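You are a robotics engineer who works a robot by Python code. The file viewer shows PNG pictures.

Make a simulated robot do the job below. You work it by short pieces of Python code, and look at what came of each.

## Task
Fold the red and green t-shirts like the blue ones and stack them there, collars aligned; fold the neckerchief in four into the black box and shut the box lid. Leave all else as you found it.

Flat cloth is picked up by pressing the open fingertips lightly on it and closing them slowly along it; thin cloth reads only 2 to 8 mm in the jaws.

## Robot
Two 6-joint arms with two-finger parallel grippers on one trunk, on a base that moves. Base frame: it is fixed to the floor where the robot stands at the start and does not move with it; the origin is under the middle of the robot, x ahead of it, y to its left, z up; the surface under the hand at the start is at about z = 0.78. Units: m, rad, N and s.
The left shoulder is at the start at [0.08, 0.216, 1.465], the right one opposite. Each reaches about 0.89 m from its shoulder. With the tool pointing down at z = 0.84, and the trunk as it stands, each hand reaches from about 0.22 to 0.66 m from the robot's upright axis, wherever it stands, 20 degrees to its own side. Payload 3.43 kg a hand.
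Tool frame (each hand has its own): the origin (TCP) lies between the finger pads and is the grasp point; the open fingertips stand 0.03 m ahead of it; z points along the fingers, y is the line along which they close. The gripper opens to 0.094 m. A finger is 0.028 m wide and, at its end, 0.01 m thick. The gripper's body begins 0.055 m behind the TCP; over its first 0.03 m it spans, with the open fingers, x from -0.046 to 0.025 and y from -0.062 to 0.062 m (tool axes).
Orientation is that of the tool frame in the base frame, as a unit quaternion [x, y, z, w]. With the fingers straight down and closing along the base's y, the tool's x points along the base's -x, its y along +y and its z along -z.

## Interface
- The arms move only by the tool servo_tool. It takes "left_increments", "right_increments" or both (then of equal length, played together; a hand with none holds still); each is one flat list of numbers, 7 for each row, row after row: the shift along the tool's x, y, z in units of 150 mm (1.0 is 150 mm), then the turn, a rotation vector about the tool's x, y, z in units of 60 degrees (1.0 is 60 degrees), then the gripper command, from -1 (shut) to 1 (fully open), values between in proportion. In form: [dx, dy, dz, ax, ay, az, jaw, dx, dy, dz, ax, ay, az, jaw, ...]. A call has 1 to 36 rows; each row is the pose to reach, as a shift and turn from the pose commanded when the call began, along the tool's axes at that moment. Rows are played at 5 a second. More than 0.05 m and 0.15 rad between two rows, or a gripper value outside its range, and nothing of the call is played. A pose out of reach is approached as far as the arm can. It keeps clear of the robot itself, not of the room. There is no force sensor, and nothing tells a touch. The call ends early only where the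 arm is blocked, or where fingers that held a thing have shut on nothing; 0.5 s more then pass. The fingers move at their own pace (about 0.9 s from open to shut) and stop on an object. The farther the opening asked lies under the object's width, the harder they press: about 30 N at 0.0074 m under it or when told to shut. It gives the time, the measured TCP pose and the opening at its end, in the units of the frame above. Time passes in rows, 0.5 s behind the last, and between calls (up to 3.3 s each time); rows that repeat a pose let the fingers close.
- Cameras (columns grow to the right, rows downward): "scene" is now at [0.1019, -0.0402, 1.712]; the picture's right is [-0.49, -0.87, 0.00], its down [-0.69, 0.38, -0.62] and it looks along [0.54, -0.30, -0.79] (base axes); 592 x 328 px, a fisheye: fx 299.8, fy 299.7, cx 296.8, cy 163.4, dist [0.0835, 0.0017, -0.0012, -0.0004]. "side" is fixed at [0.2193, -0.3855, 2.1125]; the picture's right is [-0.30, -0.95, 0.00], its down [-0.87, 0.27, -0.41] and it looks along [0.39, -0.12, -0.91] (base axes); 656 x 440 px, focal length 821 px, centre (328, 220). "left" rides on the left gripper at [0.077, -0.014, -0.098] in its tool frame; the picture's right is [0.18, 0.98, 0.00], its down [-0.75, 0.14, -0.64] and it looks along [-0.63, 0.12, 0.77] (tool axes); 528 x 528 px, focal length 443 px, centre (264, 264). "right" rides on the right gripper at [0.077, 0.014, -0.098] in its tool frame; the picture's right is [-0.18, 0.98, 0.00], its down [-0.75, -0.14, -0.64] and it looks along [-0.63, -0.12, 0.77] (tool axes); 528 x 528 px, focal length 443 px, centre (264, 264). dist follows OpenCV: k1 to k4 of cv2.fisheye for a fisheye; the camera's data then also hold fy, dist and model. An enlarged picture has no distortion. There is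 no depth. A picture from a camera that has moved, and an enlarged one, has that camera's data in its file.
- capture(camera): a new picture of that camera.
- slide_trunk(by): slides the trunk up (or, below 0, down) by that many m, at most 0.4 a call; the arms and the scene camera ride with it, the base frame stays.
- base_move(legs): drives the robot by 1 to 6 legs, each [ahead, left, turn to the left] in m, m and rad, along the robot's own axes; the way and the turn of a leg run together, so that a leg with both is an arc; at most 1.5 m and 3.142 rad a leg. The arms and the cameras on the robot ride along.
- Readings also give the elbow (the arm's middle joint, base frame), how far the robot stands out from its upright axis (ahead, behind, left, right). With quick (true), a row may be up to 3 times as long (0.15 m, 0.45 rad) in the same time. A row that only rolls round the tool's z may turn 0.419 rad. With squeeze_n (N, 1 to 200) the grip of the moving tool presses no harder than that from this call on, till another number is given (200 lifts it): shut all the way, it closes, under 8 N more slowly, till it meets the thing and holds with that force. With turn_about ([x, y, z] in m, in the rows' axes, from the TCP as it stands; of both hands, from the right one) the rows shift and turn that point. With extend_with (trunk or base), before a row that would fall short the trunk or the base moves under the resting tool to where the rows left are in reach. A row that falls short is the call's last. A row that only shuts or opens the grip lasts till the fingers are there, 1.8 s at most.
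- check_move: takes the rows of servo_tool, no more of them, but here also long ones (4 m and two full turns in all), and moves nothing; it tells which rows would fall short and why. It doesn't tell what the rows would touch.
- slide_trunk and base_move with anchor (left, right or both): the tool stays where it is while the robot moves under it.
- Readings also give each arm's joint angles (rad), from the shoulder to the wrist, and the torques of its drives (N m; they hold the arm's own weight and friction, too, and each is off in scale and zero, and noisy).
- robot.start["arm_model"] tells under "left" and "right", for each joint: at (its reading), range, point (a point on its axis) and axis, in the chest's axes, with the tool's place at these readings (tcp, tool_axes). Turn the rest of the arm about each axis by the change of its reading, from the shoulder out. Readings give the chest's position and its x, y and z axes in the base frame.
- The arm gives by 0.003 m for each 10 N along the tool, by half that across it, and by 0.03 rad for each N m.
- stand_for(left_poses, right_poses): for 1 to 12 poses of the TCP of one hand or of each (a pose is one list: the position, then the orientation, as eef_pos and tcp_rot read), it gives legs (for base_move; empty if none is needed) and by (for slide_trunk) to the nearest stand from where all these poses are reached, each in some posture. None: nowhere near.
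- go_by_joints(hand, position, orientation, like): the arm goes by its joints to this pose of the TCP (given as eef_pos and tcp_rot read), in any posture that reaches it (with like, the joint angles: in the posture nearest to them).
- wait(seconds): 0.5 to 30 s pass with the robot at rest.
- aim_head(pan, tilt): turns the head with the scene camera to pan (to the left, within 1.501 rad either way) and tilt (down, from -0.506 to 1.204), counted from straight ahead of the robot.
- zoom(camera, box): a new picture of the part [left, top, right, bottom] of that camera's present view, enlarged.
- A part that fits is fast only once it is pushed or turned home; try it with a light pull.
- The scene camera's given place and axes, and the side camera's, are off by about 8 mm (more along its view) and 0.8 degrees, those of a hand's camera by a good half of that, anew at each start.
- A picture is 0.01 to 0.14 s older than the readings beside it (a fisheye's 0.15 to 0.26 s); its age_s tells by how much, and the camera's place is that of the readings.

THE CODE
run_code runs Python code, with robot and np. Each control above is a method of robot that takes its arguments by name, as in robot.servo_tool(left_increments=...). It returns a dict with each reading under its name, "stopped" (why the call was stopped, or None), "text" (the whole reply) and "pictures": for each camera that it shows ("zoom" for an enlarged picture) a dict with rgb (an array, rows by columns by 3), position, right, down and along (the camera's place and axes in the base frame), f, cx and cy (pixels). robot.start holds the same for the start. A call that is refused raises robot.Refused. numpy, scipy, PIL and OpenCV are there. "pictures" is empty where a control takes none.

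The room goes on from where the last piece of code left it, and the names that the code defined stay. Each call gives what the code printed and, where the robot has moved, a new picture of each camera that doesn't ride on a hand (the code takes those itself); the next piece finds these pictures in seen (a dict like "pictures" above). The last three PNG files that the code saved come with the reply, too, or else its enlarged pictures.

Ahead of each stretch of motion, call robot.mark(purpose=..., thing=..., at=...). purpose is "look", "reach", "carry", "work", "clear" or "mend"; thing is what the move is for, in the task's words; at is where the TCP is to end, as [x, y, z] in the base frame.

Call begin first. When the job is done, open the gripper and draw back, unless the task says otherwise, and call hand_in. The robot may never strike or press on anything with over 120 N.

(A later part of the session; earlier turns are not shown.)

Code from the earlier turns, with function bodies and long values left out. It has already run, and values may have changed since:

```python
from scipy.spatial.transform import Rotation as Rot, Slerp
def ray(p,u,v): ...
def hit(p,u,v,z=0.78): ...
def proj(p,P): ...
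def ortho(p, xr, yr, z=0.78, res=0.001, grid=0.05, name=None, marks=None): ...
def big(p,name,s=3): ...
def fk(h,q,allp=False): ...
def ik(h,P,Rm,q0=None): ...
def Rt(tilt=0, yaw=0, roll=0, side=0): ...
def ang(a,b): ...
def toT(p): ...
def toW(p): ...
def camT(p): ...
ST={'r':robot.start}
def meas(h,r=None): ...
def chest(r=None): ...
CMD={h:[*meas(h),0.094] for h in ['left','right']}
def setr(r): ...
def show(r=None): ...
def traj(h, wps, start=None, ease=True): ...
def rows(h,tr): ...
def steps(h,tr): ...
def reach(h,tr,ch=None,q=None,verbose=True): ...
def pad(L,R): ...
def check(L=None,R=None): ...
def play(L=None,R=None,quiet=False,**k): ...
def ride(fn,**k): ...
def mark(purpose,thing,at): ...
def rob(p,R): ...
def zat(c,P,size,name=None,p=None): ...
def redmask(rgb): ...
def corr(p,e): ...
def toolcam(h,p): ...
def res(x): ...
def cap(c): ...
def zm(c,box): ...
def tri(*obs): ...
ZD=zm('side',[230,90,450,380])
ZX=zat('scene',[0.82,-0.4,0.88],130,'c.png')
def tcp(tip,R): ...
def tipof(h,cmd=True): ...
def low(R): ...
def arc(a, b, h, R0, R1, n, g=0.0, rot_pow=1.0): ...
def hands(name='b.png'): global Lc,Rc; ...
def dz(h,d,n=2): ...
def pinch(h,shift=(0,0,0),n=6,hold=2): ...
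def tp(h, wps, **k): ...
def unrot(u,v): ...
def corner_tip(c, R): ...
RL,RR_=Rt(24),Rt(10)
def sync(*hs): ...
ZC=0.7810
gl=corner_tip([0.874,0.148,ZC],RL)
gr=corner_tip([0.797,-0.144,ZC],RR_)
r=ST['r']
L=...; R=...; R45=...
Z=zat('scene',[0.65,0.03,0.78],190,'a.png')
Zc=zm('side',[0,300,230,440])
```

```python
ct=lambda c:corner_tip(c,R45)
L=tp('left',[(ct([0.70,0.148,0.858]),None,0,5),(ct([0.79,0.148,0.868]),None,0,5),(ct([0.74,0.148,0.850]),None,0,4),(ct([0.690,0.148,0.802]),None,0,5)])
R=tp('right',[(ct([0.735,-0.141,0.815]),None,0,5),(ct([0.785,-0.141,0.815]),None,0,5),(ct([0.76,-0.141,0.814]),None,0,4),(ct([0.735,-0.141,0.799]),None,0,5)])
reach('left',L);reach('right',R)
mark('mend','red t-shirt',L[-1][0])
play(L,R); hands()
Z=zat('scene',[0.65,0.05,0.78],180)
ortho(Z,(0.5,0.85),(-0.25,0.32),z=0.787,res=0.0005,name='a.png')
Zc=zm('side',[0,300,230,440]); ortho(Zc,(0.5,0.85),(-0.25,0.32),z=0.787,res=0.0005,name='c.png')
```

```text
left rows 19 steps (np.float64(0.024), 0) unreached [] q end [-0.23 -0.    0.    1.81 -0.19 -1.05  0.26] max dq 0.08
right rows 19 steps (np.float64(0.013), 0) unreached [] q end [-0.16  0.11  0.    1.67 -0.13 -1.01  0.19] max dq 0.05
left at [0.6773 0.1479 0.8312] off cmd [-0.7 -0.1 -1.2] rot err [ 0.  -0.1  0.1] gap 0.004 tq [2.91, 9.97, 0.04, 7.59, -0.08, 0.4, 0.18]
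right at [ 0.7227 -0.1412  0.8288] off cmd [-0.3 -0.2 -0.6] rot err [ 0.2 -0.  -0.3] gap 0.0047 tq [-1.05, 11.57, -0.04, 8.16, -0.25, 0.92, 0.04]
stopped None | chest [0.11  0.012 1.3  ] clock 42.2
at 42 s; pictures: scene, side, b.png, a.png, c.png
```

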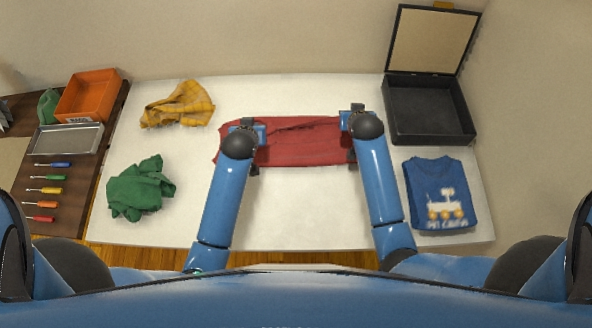

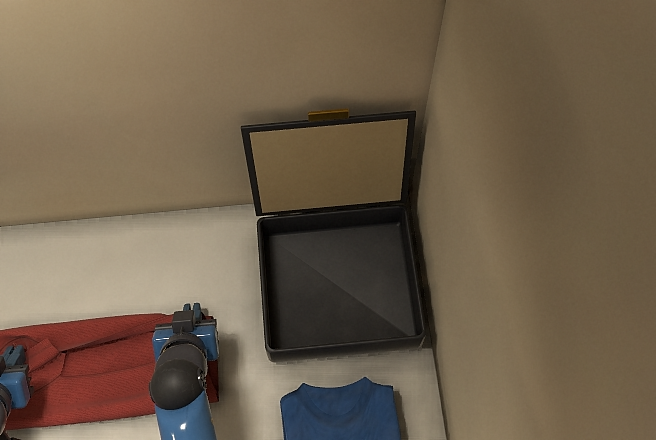

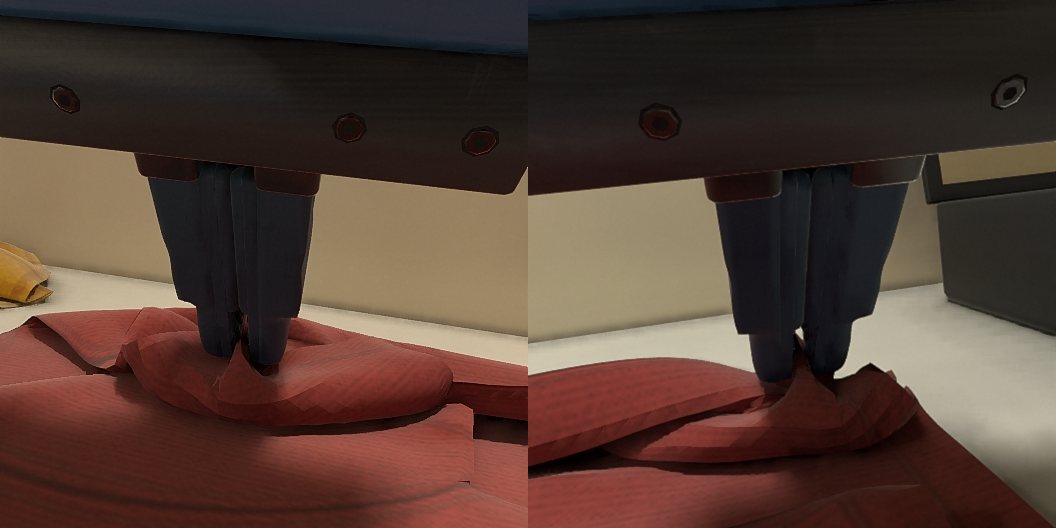

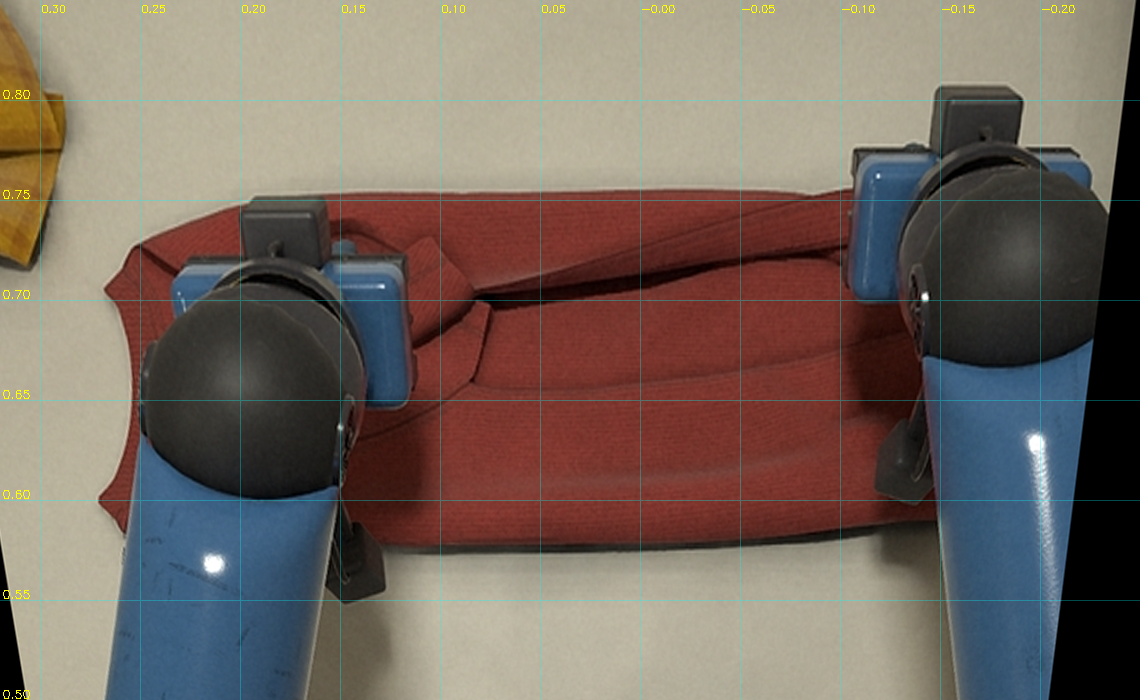

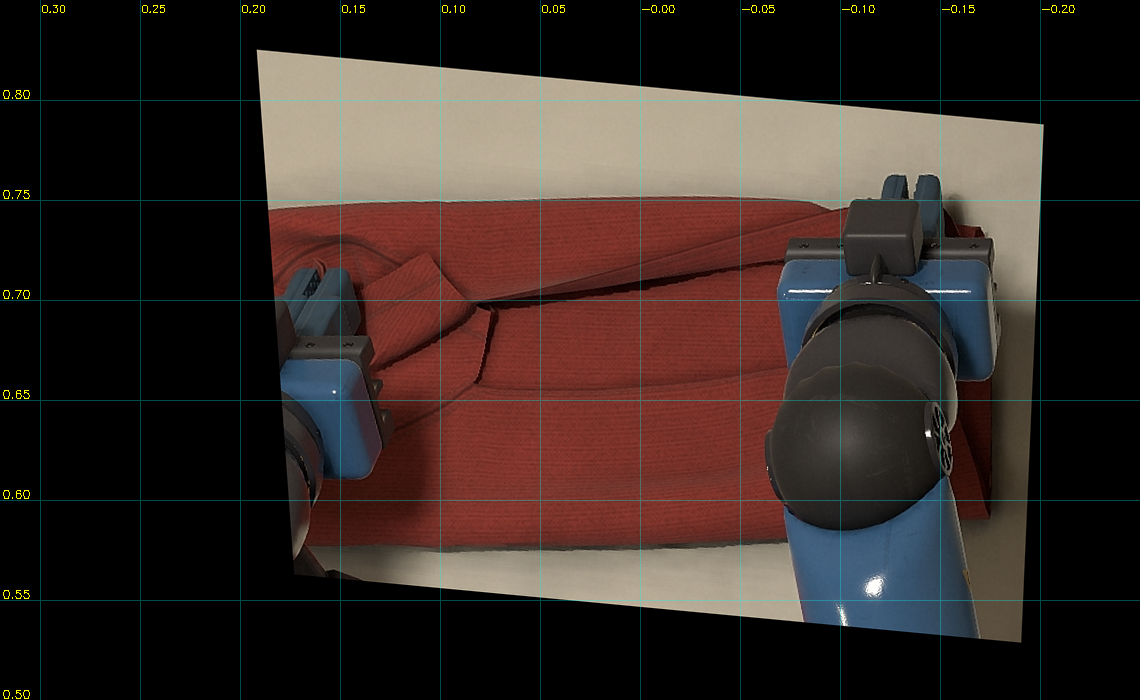

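```python
L=tp('left',[(None,None,0.018,3),(ct([0.690,0.148,0.802]),None,0.02,1),(ct([0.595,0.150,0.801]),None,0.02,8),(ct([0.56,0.17,0.84]),None,0.03,4)])
R=tp('right',[(None,None,0.016,3),(ct([0.735,-0.141,0.799]),None,0.018,1),(ct([0.668,-0.146,0.797]),None,0.018,8),(ct([0.63,-0.16,0.84]),None,0.03,4)])
reach('left',L);reach('right',R)
mark('clear','red t-shirt',L[-1][0])
play(L,R); hands()
Z=zat('scene',[0.65,0.05,0.78],180)
ortho(Z,(0.5,0.85),(-0.25,0.32),z=0.787,res=0.0005,name='a.png')
Zc=zm('side',[0,300,230,440]); ortho(Zc,(0.5,0.85),(-0.25,0.32),z=0.787,res=0.0005,name='c.png')
```

```text
left rows 16 steps (np.float64(0.019), 0) unreached [] q end [-0.26 -0.35  0.    2.25 -0.2  -1.14  0.27] max dq 0.07
right rows 16 steps (np.float64(0.02), 0) unreached [] q end [-0.15 -0.17  0.    2.1  -0.12 -1.16  0.16] max dq 0.08
left at [0.547  0.1707 0.869 ] off cmd [-1.   0.7 -1.4] rot err [-0.2 -0.1 -0.1] gap 0.03 tq [2.57, 2.38, -0.34, 7.65, -0.25, 0.62, 0.26]
right at [ 0.6175 -0.1596  0.8694] off cmd [-0.5  0.4 -1. ] rot err [ 0.3 -0.  -0.3] gap 0.0297 tq [-1.01, 6.78, -0.14, 8.21, -0.13, 0.8, 0.08]
stopped None | chest [0.11  0.012 1.3  ] clock 45.8
at 46 s; pictures: scene, side, b.png, a.png, c.png
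```

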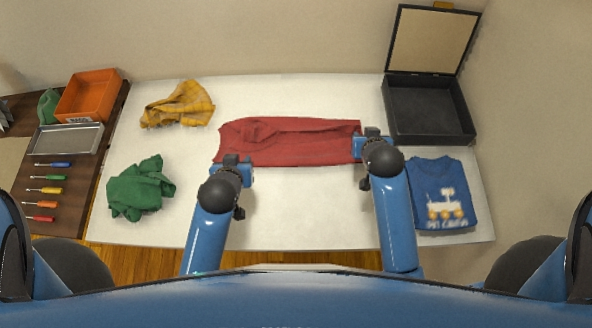

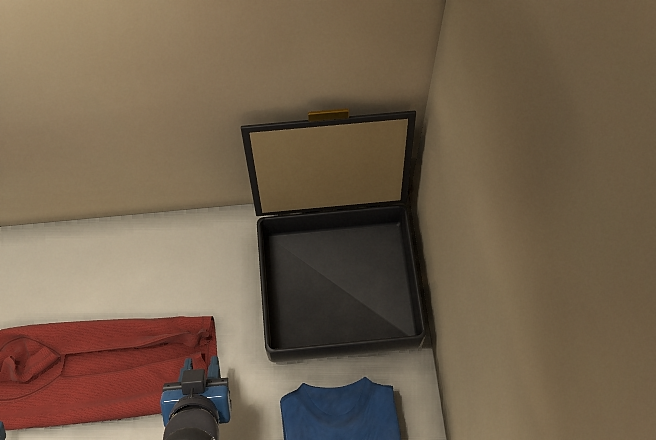

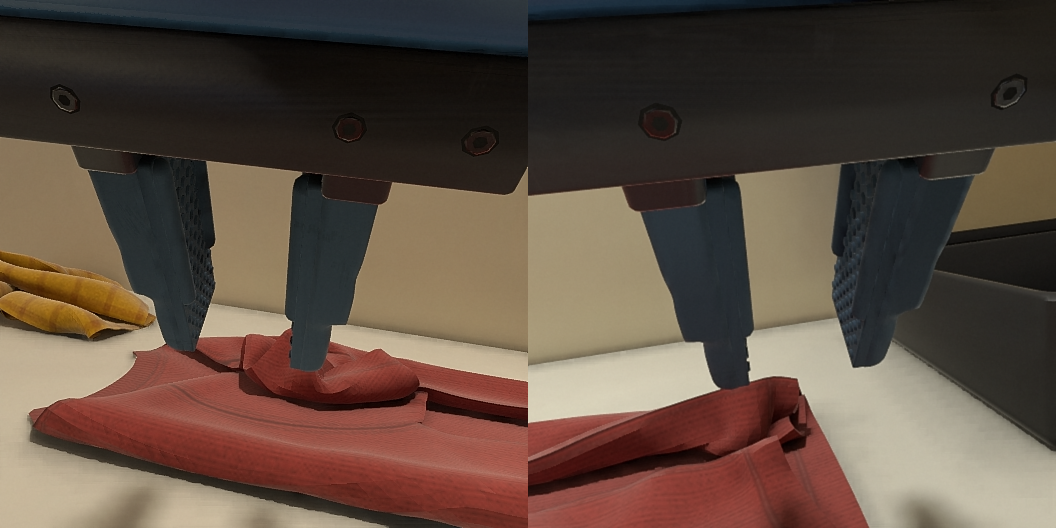

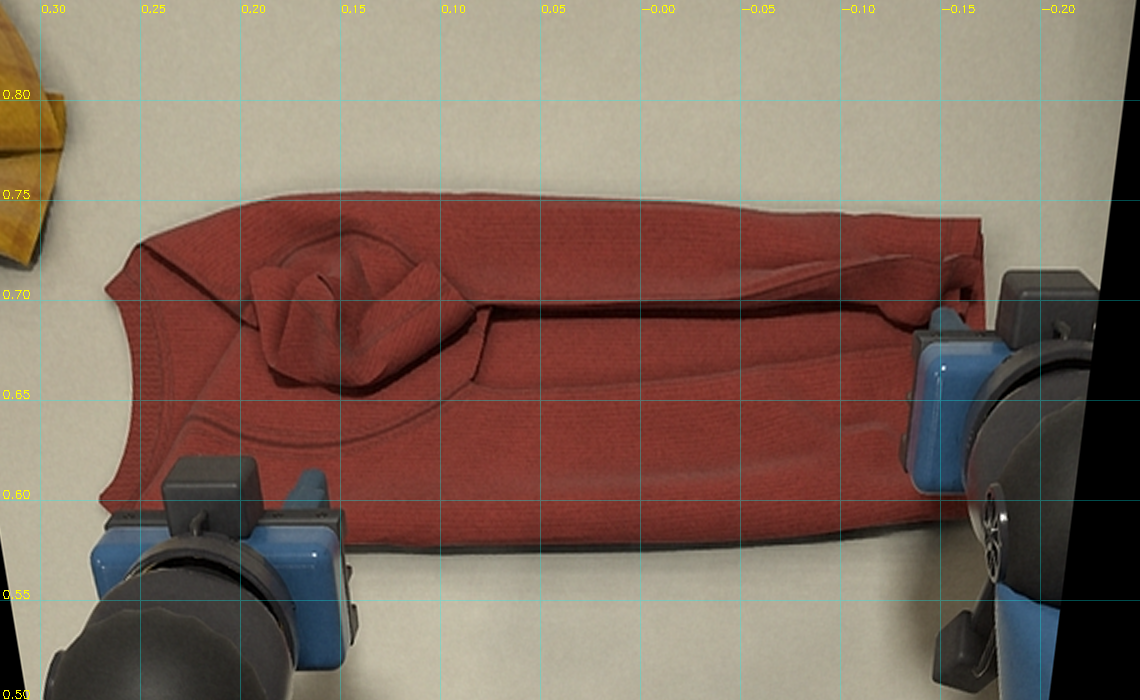

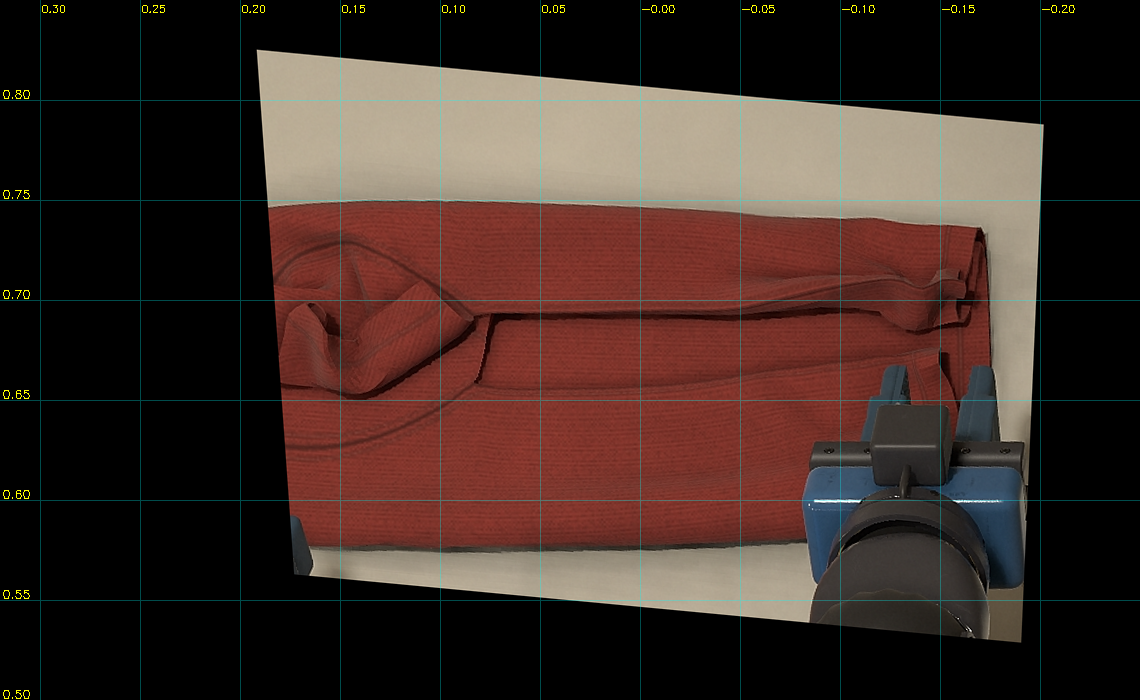

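```python
sync()
R10=Rt(8)
L=tp('left',[([0.70,0.15,0.85],Rt(15),0.028,6),([0.738,0.148,0.822],R10,0.028,3),([0.730,0.148,0.801],R10,0.028,2),([0.70,0.148,0.799],R10,0.028,2),([0.595,0.150,0.798],R10,0.028,7),([0.57,0.17,0.85],Rt(25),0.03,4)])
R=tp('right',[([0.72,-0.14,0.845],Rt(15),0.03,6),([0.745,-0.135,0.822],R10,0.03,3),([0.742,-0.135,0.803],R10,0.03,2),([0.715,-0.135,0.800],R10,0.03,2),([0.655,-0.137,0.795],R10,0.03,7),([0.60,-0.17,0.85],Rt(25),0.03,4)])
reach('left',L);reach('right',R)
mark('work','red t-shirt',L[-5][0])
play(L,R); hands()
Z=zat('scene',[0.65,0.05,0.78],180)
ortho(Z,(0.5,0.85),(-0.25,0.32),z=0.787,res=0.0005,name='a.png')
Zc=zm('side',[0,300,230,440]); ortho(Zc,(0.5,0.85),(-0.25,0.32),z=0.787,res=0.0005,name='c.png')
```

```text
left rows 24 steps (np.float64(0.033), np.float64(0.119)) unreached [] q end [-0.2  -0.12  0.    2.21 -0.09 -1.67  0.18] max dq 0.16
right rows 24 steps (np.float64(0.03), np.float64(0.119)) unreached [] q end [-0.11 -0.05  0.    2.14 -0.05 -1.66  0.09] max dq 0.17
left at [0.5579 0.1698 0.8779] off cmd [ 0.5 -0.2  0.7] rot err [-0.1  0.  -0.1] gap 0.03 tq [2.38, 7.1, 0.0, 6.94, -0.05, 0.2, 0.27]
right at [ 0.5876 -0.17    0.8774] off cmd [ 0.3 -0.   0.2] rot err [ 0.2  0.2 -0.3] gap 0.0297 tq [-0.86, 8.21, -0.12, 7.33, -0.05, 0.4, 0.06]
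stopped None | chest [0.11  0.012 1.3  ] clock 51.0
at 51 s; pictures: scene, side, b.png, a.png, c.png
```

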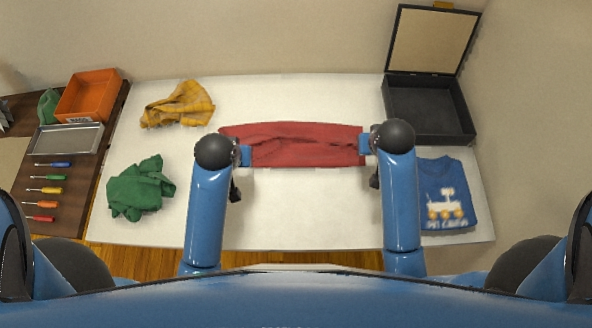

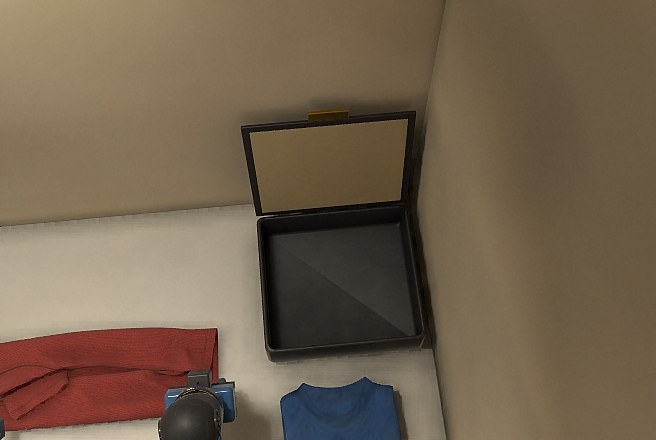

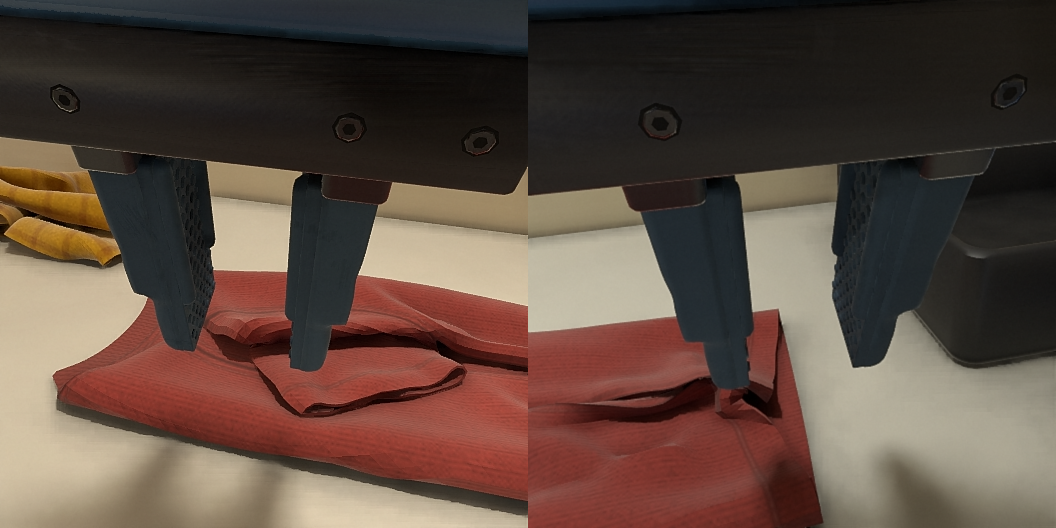

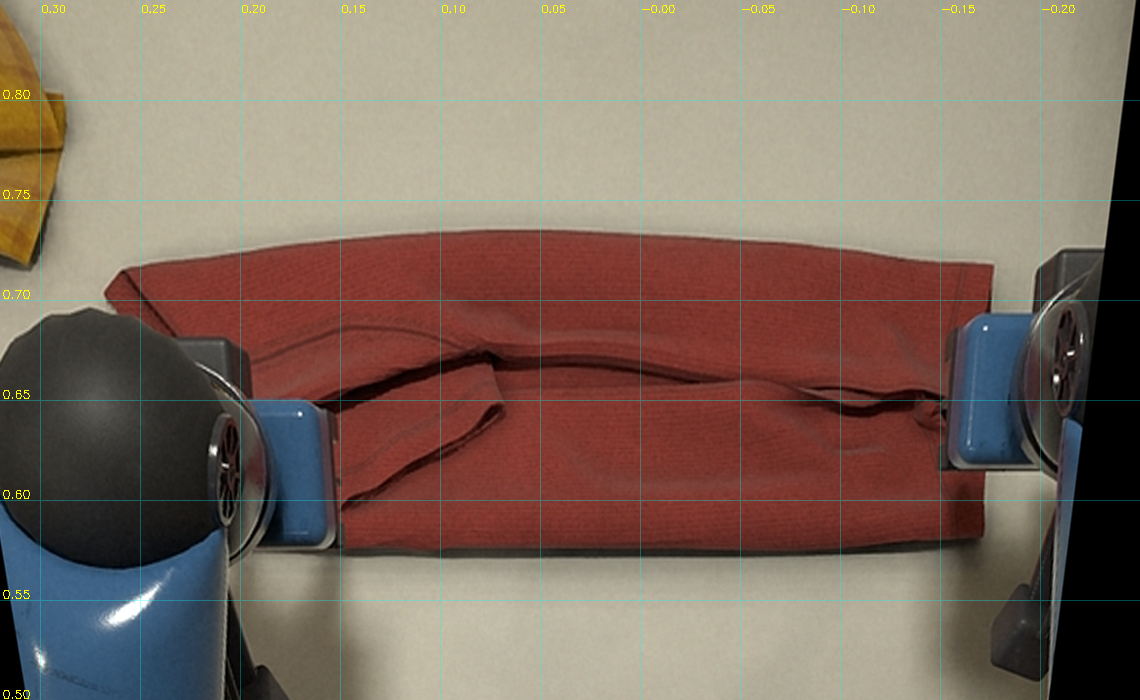

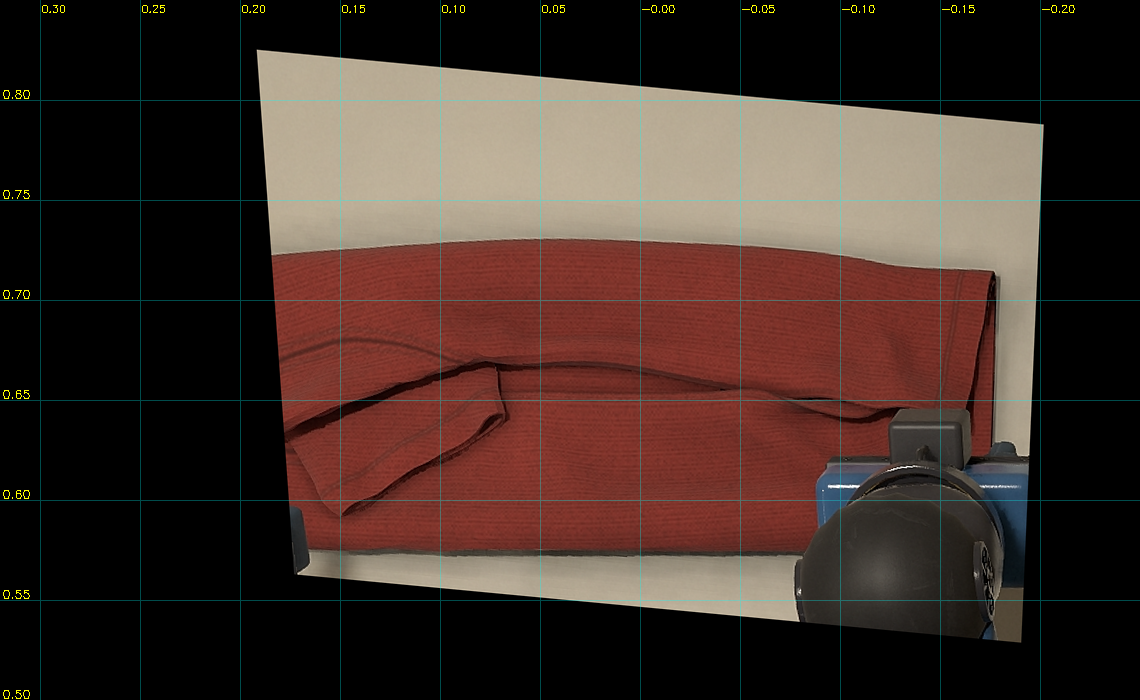

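```python
sync()
YL,YR=Rt(0,-90),Rt(0,90)
L=tp('left',[([0.64,0.198,0.835],Rt(6,-75),0.046,9),([0.653,0.200,0.815],YL,0.046,3),([0.653,0.200,0.789],YL,0.046,3),([0.661,0.200,0.789],YL,0.094,7),(None,None,0.094,1),([0.661,0.205,0.83],YL,0.094,3)])
R=tp('right',[([0.64,-0.03,0.835],Rt(6,75),0.04,9),([0.658,-0.02,0.815],YR,0.04,3),([0.658,-0.02,0.787],YR,0.04,3),([0.658,-0.02,0.787],YR,0.090,7),(None,None,0.090,1),([0.658,-0.04,0.83],YR,0.090,3)])
check(L,R)
```

```text
left rows 26 steps (np.float64(0.02), np.float64(0.202)) unreached [] q end [-0.05  0.37  0.    1.6  -0.   -1.97 -1.52] max dq 0.21
right rows 26 steps (np.float64(0.023), np.float64(0.202)) unreached [] q end [-0.33  0.43  0.    1.5   0.   -1.93 -1.23] max dq 0.15
every row is in reach
at 51 s; pictures: scene, side
```

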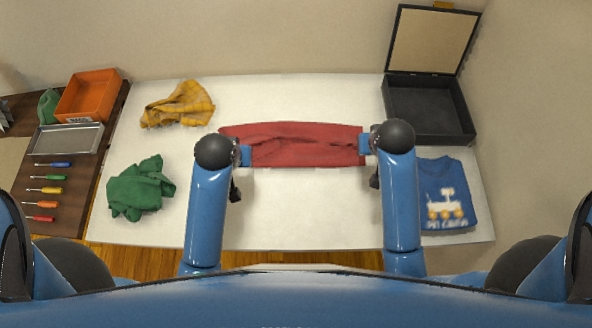

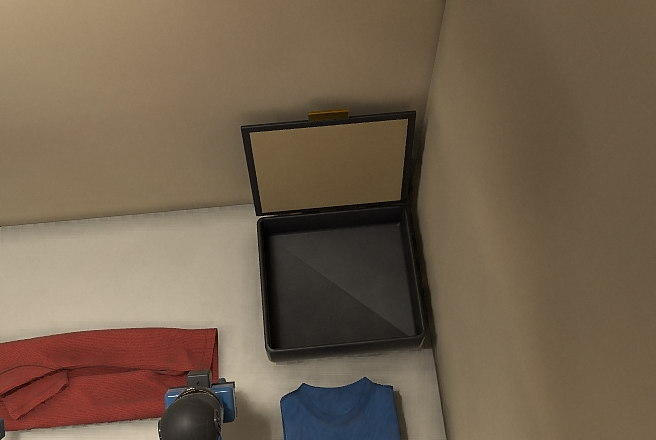

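```python
L=tp('left',[([0.648,0.199,0.825],Rt(2,-85),0.046,15),([0.653,0.200,0.789],YL,0.046,4),([0.661,0.200,0.789],YL,0.094,7),(None,None,0.094,1),([0.661,0.205,0.83],YL,0.094,3)])
R=tp('right',[([0.652,-0.024,0.825],Rt(2,85),0.04,15),([0.658,-0.02,0.787],YR,0.04,4),([0.658,-0.02,0.787],YR,0.090,7),(None,None,0.090,1),([0.658,-0.05,0.83],YR,0.090,3)])
print(steps('left',L),steps('right',R))
mark('mend','red t-shirt',L[-5][0])
play(L,R); hands()
def maps(xr=(0.5,0.85),yr=(-0.25,0.32),z=0.787,size=180,side=True):
    global Z,Zc
    Z=zat('scene',[np.mean(xr),np.mean(yr),z],size)
    ortho(Z,xr,yr,z=z,res=0.0005 if yr[1]-yr[0]<0.7 else 0.0008,name='a.png')
    if side:
        Zc=zm('side',[0,200,300,440]); ortho(Zc,xr,yr,z=z,res=0.0005 if yr[1]-yr[0]<0.7 else 0.0008,name='c.png')
maps()
```

```text
(np.float64(0.02), np.float64(0.144)) (np.float64(0.025), np.float64(0.144))
left at [0.6613 0.2048 0.8592] off cmd [ 0.3 -0.2 -0.8] rot err [-0.  -0.  -0.3] gap 0.094 tq [2.99, 16.2, 0.11, 6.27, -0.02, -0.18, 0.28]
right at [ 0.6589 -0.0498  0.8602] off cmd [0.9 0.2 0.2] rot err [-0.   0.2 -0.2] gap 0.0897 tq [-1.05, 15.73, -0.15, 7.17, -0.02, -0.08, 0.02]
stopped None | chest [0.11  0.012 1.3  ] clock 57.5
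at 58 s; pictures: scene, side, b.png, a.png, c.png
```

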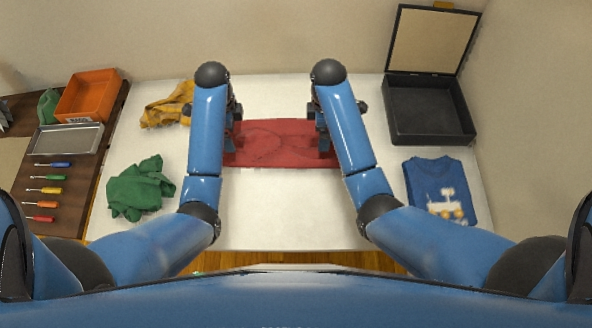

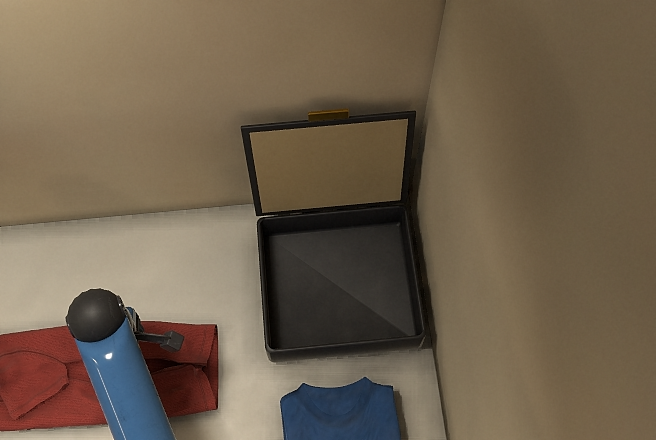

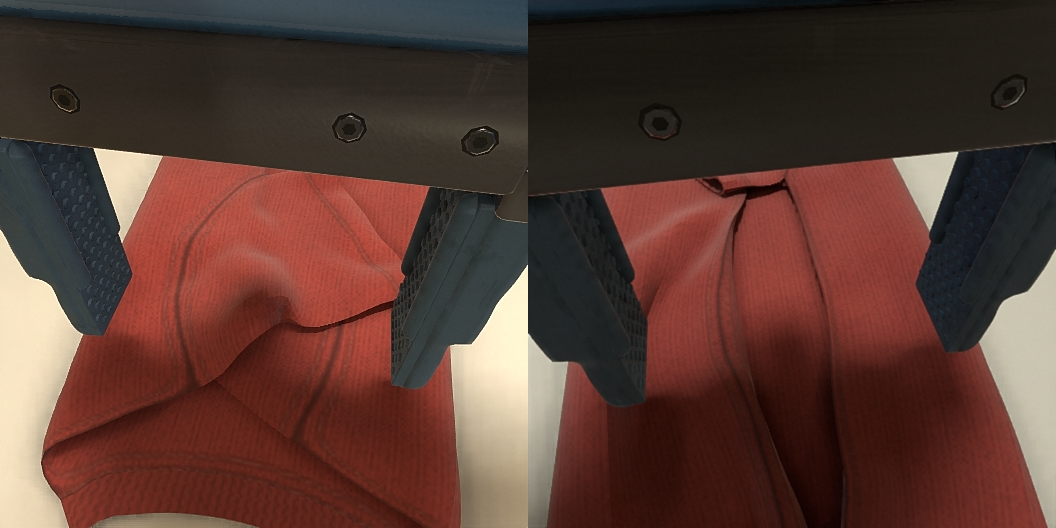

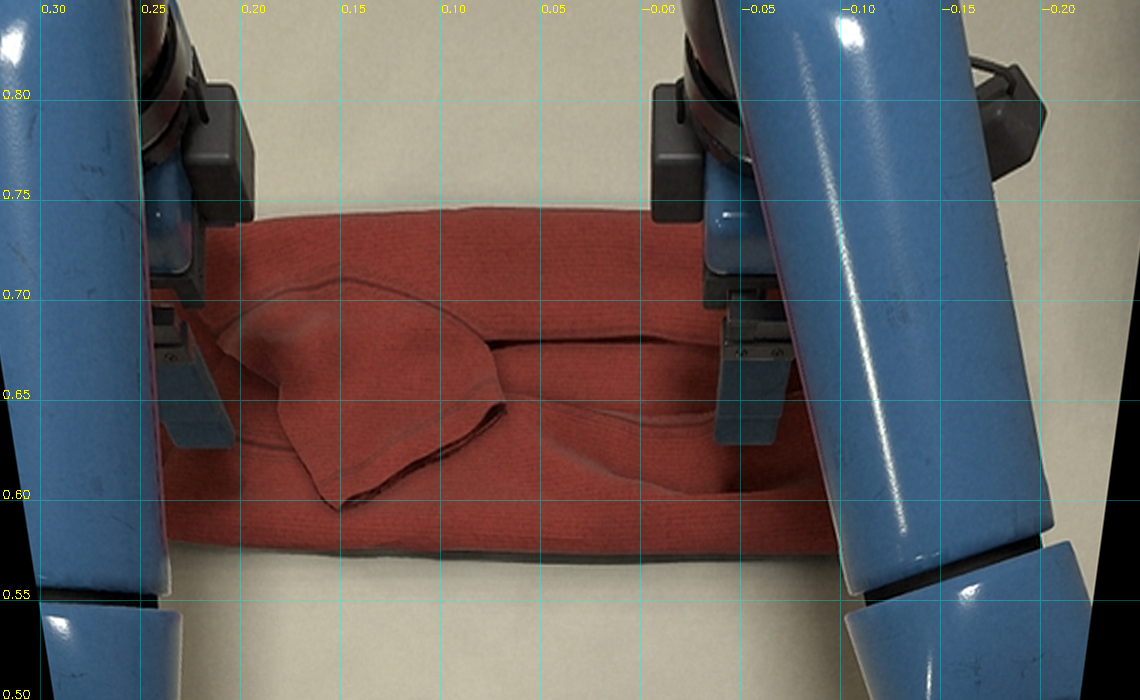

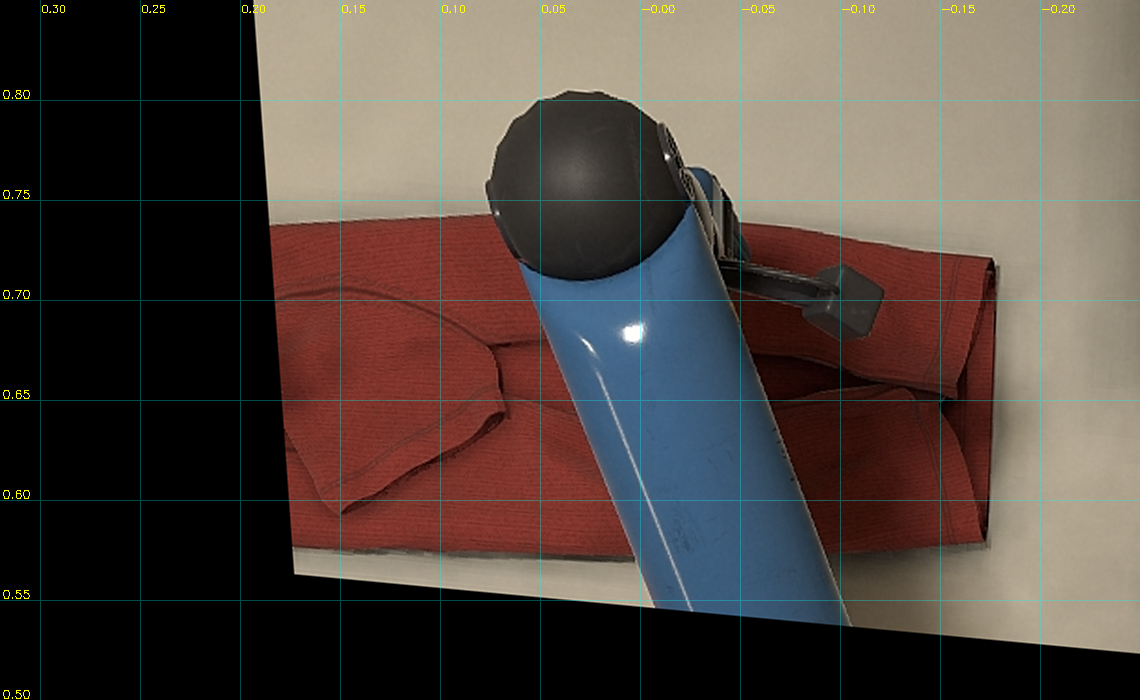

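```python
sync()
L=tp('left',[([0.657,0.205,0.822],YL,0.055,5),([0.657,0.205,0.7865],YL,0.055,4),([0.647,0.205,0.7865],YL,0.094,7),(None,None,0.094,1),([0.647,0.21,0.83],YL,0.094,3)])
R=tp('right',[([0.652,-0.132,0.822],YR,0.03,5),([0.652,-0.132,0.786],YR,0.03,4),([0.654,-0.132,0.786],YR,0.090,7),(None,None,0.090,1),([0.654,-0.135,0.83],YR,0.090,3)])
print(steps('left',L),steps('right',R))
mark('mend','red t-shirt',L[-5][0])
play(L,R); hands(); maps()
```

```text
(np.float64(0.021), np.float64(0.0)) (np.float64(0.024), np.float64(0.0))
left at [0.6469 0.2101 0.8606] off cmd [-0.1  0.1  0.6] rot err [-0.1 -0.1 -0.3] gap 0.0938 tq [2.19, 15.09, -0.02, 6.9, 0.03, -0.28, 0.23]
right at [ 0.6528 -0.135   0.8595] off cmd [-1.2 -0.  -0.5] rot err [ 0.1  0.2 -0.2] gap 0.0895 tq [-0.8, 14.48, -0.09, 6.88, 0.02, -0.03, 0.05]
stopped None | chest [0.11  0.012 1.3  ] clock 66.7
at 67 s; pictures: scene, side, b.png, a.png, c.png
```

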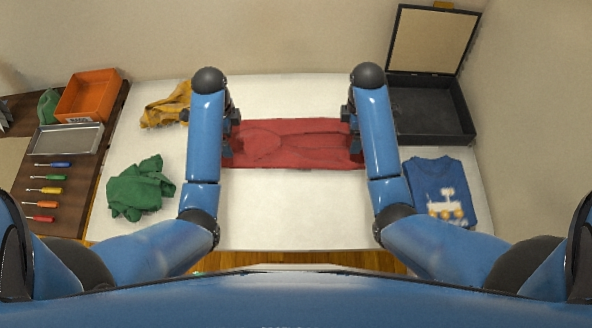

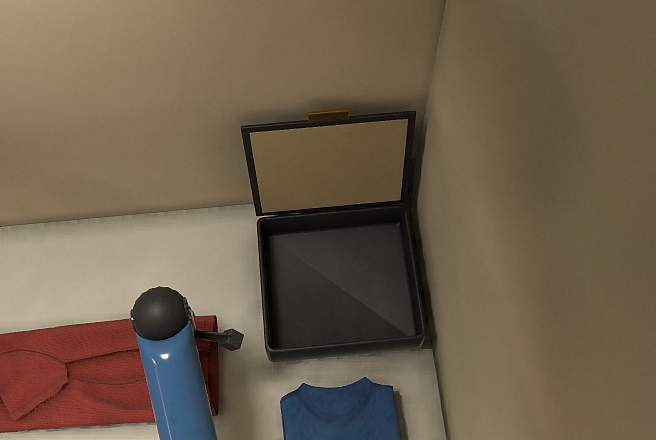

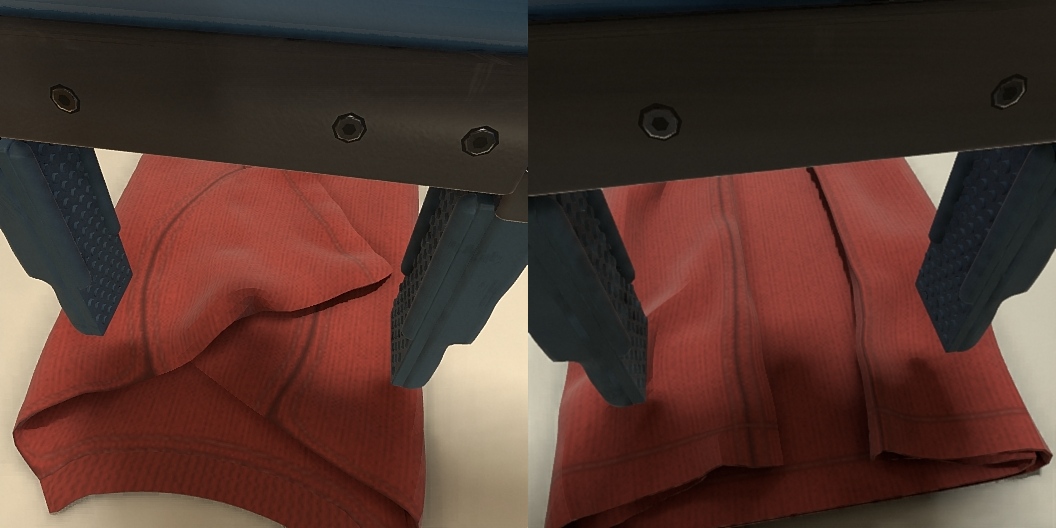

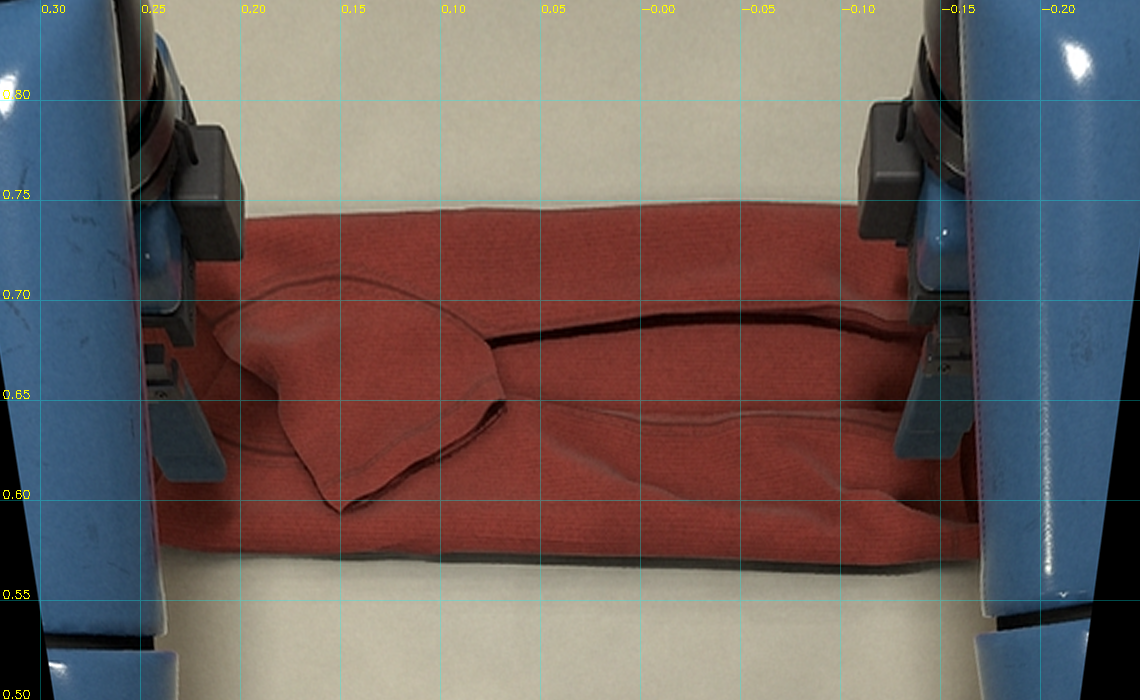

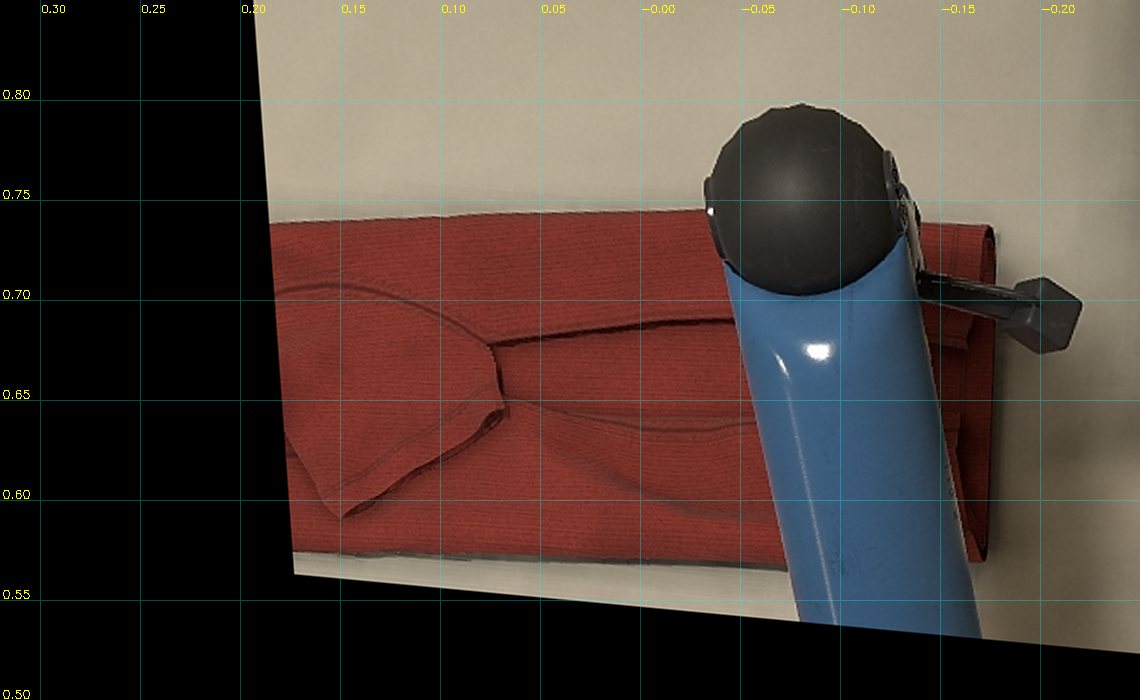

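```python
print('rim FL',tri((ZX,126,500),(ZD,221,393)),'rim FR',tri((ZX,424,497),(ZD,455,371)),'rim BL',tri((ZX,94,288),(ZD,203,198)),'rim BR',tri((ZX,364,286),(ZD,432,177)))
print('lid TL',tri((ZX,150,51),(ZD,178,56)),'lid TR',tri((ZX,486,46),(ZD,443,32)),'tab',tri((ZX,287,29),(ZD,280,33)),tri((ZX,366,27),(ZD,341,29)))
print('lid BL',tri((ZX,91,279),(ZD,201,191)),'floor BL',tri((ZX,104,326),(ZD,217,222)))
for n,uv in dict(colfar=(48,513),foldfar=(13,432)).items(): print(n,hit(Lc,*unrot(*uv),0.786).round(3))
print('collar mid',hit(Lc,*unrot(190,497),0.783).round(3), 'hem',hit(Rc,*unrot(1048-528,472),0.784).round(3),hit(Rc,*unrot(800-528,505),0.783).round(3))
Ra,Rb=Rt(45,-90),Rt(-55,-90)
A=arc([0.655,0.232,0.792],[0.655,-0.128,0.828],0.13,Ra,Rb,26)
for u0,v0,cz in [(0.11,-0.13,1.30),(0.11,-0.13,1.26),(0.14,-0.13,1.30),(0.14,-0.12,1.27),(0.14,-0.08,1.27)]:
    print(u0,v0,cz); b,qs=reach('left',A,(np.array([u0,v0,cz]),np.eye(3)),q=[0.5,0.8,0,0.6,-1,-1.5,-1]); print(qs[[0,8,13,18]].round(2))
```

```text
rim FL (array([ 0.6567, -0.2641,  0.8389]), [1.1, 1.1]) rim FR (array([ 0.6511, -0.5101,  0.8566]), [0.1, 0.1]) rim BL (array([ 0.8762, -0.2591,  0.8532]), [0.7, 0.7]) rim BR (array([ 0.8805, -0.5163,  0.8487]), [1.6, 1.6])
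lid TL (array([ 0.9218, -0.256 ,  1.0853]), [2.2, 2.2]) lid TR (array([ 0.9197, -0.5119,  1.0912]), [1.1, 1.1]) tab (array([ 0.9263, -0.3559,  1.1026]), [0.9, 0.9]) (array([ 0.9226, -0.4135,  1.1069]), [1.1, 1.1])
lid BL (array([ 0.8845, -0.2571,  0.8556]), [1.4, 1.4]) floor BL (array([ 0.858 , -0.2726,  0.8211]), [1.3, 1.3])
colfar [0.708 0.271 0.786]
foldfar [0.735 0.247 0.786]
collar mid [0.661 0.257 0.783] hem [ 0.737 -0.18   0.784] [ 0.647 -0.174  0.783]
0.11 -0.13 1.3
left rows 26 steps (np.float64(0.057), np.float64(0.748)) unreached [(3, np.float64(0.007)), (4, np.float64(0.015)), (5, np.float64(0.023)), (6, np.float64(0.031)), (7, np.float64(0.038)), (8, np.float64(0.044)), (9, np.float64(0.05)), (10, np.float64(0.054)), (11, np.float64(0.058)), (12, np.float64(0.06)), (13, np.float64(0.061)), (14, np.float64(0.061)), (15, np.float64(0.059)), (16, np.float64(0.056)), (17, np.float64(0.052)), (18, np.float64(0.046)), (19, np.float64(0.038)), (20, np.float64(0.028)), (21, np.float64(0.015)), (22, np.float64(0.002)), (24, np.float64(0.007)), (25, np.float64(0.014))] q end [-0.72  0.97  0.    0.22 -0.69 -1.81 -0.82] max dq 0.24
[[ 0.58  0.62  0.    0.89  0.65 -1.91 -2.06]
 [ 0.27  0.38  0.    1.74  0.3  -1.99 -1.67]
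 [-0.22  0.37  0.    1.84 -0.23 -1.99 -1.49]
 [-0.58  0.58  0.    1.3  -0.61 -1.99 -1.27]]
0.11 -0.13 1.26
left rows 26 steps (np.float64(0.057), np.float64(0.748)) unreached [(0, np.float64(0.008)), (1, np.float64(0.015)), (2, np.float64(0.022)), (3, np.float64(0.029)), (4, np.float64(0.037)), (5, np.float64(0.044)), (6, np.float64(0.052)), (7, np.float64(0.058)), (8, np.float64(0.065)), (9, np.float64(0.07)), (10, np.float64(0.075)), (11, np.float64(0.079)), (12, np.float64(0.081)), (13, np.float64(0.082)), (14, np.float64(0.081)), (15, np.float64(0.079)), (16, np.float64(0.076)), (17, np.float64(0.071)), (18, np.float64(0.066)), (19, np.float64(0.059)), (20, np.float64(0.051)), (21, np.float64(0.035)), (22, np.float64(0.023)), (23, np.float64(0.012)), (24, np.float64(0.002))] q end [-0.72  1.02  0.    0.22 -0.71 -1.89 -0.85] max dq 0.54
[[ 0.58  0.61  0.    1.03  0.69 -1.99 -1.97]
 [ 0.27  0.38  0.    1.82  0.33 -1.99 -1.64]
 [-0.23  0.38  0.    1.92 -0.26 -1.99 -1.51]
 [-0.59  0.57  0.    1.42 -0.68 -1.99 -1.34]]
0.14 -0.13 1.3
left rows 26 steps (np.float64(0.057), np.float64(0.748)) unreached [(1, np.float64(0.006)), (2, np.float64(0.013)), (3, np.float64(0.02)), (4, np.float64(0.027)), (5, np.float64(0.034)), (6, np.float64(0.041)), (7, np.float64(0.046)), (8, np.float64(0.052)), (9, np.float64(0.057)), (10, np.float64(0.061)), (11, np.float64(0.065)), (12, np.float64(0.067)), (13, np.float64(0.069)), (14, np.float64(0.069)), (15, np.float64(0.068)), (16, np.float64(0.066)), (17, np.float64(0.063)), (18, np.float64(0.059)), (19, np.float64(0.053)), (20, np.float64(0.046)), (21, np.float64(0.036)), (22, np.float64(0.023)), (23, np.float64(0.011))] q end [-0.75  0.95  0.    0.22 -0.68 -1.87 -0.78] max dq 0.41
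[[ 0.61  0.53  0.    1.06  0.65 -1.98 -2.04]
 [ 0.28  0.28  0.    1.87  0.31 -1.99 -1.68]
 [-0.24  0.27  0.    1.97 -0.24 -1.99 -1.48]
 [-0.61  0.46  0.    1.48 -0.64 -1.99 -1.28]]
0.14 -0.12 1.27
left rows 26 steps (np.float64(0.057), np.float64(0.748)) unreached [(0, np.float64(0.018)), (1, np.float64(0.024)), (2, np.float64(0.03)), (3, np.float64(0.036)), (4, np.float64(0.043)), (5, np.float64(0.049)), (6, np.float64(0.055)), (7, np.float64(0.061)), (8, np.float64(0.067)), (9, np.float64(0.072)), (10, np.float64(0.077)), (11, np.float64(0.08)), (12, np.float64(0.083)), (13, np.float64(0.084)), (14, np.float64(0.085)), (15, np.float64(0.084)), (16, np.float64(0.081)), (17, np.float64(0.078)), (18, np.float64(0.074)), (19, np.float64(0.068)), (20, np.float64(0.062)), (21, np.float64(0.045)), (22, np.float64(0.032)), (23, np.float64(0.021)), (24, np.float64(0.012)), (25, np.float64(0.004))] q end [-0.76  0.92  0.    0.39 -0.7  -1.99 -0.86] max dq 0.9
[[ 0.6   0.49  0.    1.18  0.7  -1.99 -1.96]
 [ 0.27  0.27  0.    1.95  0.33 -1.99 -1.63]
 [-0.27  0.28  0.    2.02 -0.26 -1.99 -1.48]
 [-0.64  0.48  0.    1.53 -0.68 -1.99 -1.31]]
0.14 -0.08 1.27
left rows 26 steps (np.float64(0.057), np.float64(0.748)) unreached [(0, np.float64(0.015)), (1, np.float64(0.02)), (2, np.float64(0.026)), (3, np.float64(0.032)), (4, np.float64(0.039)), (5, np.float64(0.045)), (6, np.float64(0.051)), (7, np.float64(0.058)), (8, np.float64(0.064)), (9, np.float64(0.07)), (10, np.float64(0.075)), (11, np.float64(0.08)), (12, np.float64(0.083)), (13, np.float64(0.085)), (14, np.float64(0.085)), (15, np.float64(0.084)), (16, np.float64(0.082)), (17, np.float64(0.078)), (18, np.float64(0.073)), (19, np.float64(0.056)), (20, np.float64(0.041)), (21, np.float64(0.027)), (22, np.float64(0.014)), (23, np.float64(0.003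)), (24, np.float64(0.005)), (25, np.float64(0.013))] q end [-0.81  1.02  0.    0.22 -0.65 -1.91 -0.78] max dq 1.12
[[ 0.53  0.41  0.    1.31  0.73 -1.99 -1.86]
 [ 0.18  0.26  0.    1.98  0.33 -1.99 -1.54]
 [-0.35  0.31  0.    1.98 -0.26 -1.99 -1.39]
 [-0.69  0.58  0.    1.36 -0.64 -1.99 -1.21]]
at 67 s; pictures: none, as the robot has not moved
```

```python
def halffold(a,b,h,t0,t1,out,n=26,pw=1.0):
    o=[];a=np.array(a,float);b=np.array(b,float)
    for i in range(0,n+1):
        t=i/n; s=0.5*t+0.5*(3*t*t-2*t**3); ph=np.pi*s; w=(1-np.cos(ph))/2
        p=a+(b-a)*w+np.array([0,0,h*np.sin(ph)])
        R=Rot.from_euler('y',-out*np.sin(ph)**0.8,degrees=True).as_matrix()@Rt(t0+(t1-t0)*s**pw,-90)
        o.append((tcp(p,R),R,0.0))
    return o
for u0,v0,cz,out,t1,h in [(0.12,-0.15,1.34,15,-50,0.09),(0.12,-0.15,1.36,12,-45,0.09),(0.13,-0.15,1.36,12,-50,0.09),(0.13,-0.15,1.35,15,-50,0.09),(0.13,-0.15,1.34,18,-55,0.09),(0.14,-0.15,1.35,15,-55,0.09)]:
    A=halffold([0.655,0.232,0.792],[0.655,-0.128,0.828],h,45,t1,out)
    b,qs=reach('left',A,(np.array([u0,v0,cz]),np.eye(3)),q=[0.5,0.8,0,0.6,0.6,-1.8,-2],verbose=False); print(u0,v0,cz,out,t1,[(i,float(e)) for i,e in b],qs[-1].round(2))
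```

```text
0.12 -0.15 1.34 15 -50 [(26, 0.005)] [-0.69  0.92  0.    0.22 -0.64 -1.73 -0.79]
0.12 -0.15 1.36 12 -45 [(0, 0.006), (26, 0.002)] [-0.67  0.91  0.    0.22 -0.59 -1.66 -0.79]
0.13 -0.15 1.36 12 -50 [(26, 0.008)] [-0.7   0.89  0.    0.22 -0.63 -1.7  -0.77]
0.13 -0.15 1.35 15 -50 [(26, 0.004)] [-0.7   0.9   0.    0.22 -0.64 -1.72 -0.77]
0.13 -0.15 1.34 18 -55 [(25, 0.002), (26, 0.011)] [-0.72  0.9   0.    0.22 -0.69 -1.77 -0.77]
0.14 -0.15 1.35 15 -55 [(25, 0.002), (26, 0.011)] [-0.73  0.88  0.    0.22 -0.68 -1.76 -0.75]
at 67 s; pictures: none, as the robot has not moved
```

```python
mark('reach','red t-shirt',[0.655,0.27,0.83])
ride(robot.slide_trunk,by=0.05); sync()
L=tp('left',[([0.655,0.248,0.815],Rt(45,-90),0.032,14)])
R=tp('right',[([0.45,-0.19,0.875],Rt(28),0.05,14)])
reach('left',L);reach('right',R)
if not reach('left',L,verbose=False)[0] and not reach('right',R,verbose=False)[0] and max(steps('left',L)[1],steps('right',R)[1])<0.15:
    play(L,R); hands()
```

```text
left rows 14 steps (np.float64(0.01), np.float64(0.084)) unreached [] q end [ 0.38  0.44  0.    1.08  0.74 -1.8  -1.89] max dq 0.08
right rows 14 steps (np.float64(0.024), np.float64(0.173)) unreached [] q end [-0.09 -0.57  0.    2.44 -0.04 -1.39  0.09] max dq 0.15
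at 68 s; pictures: scene, side
```

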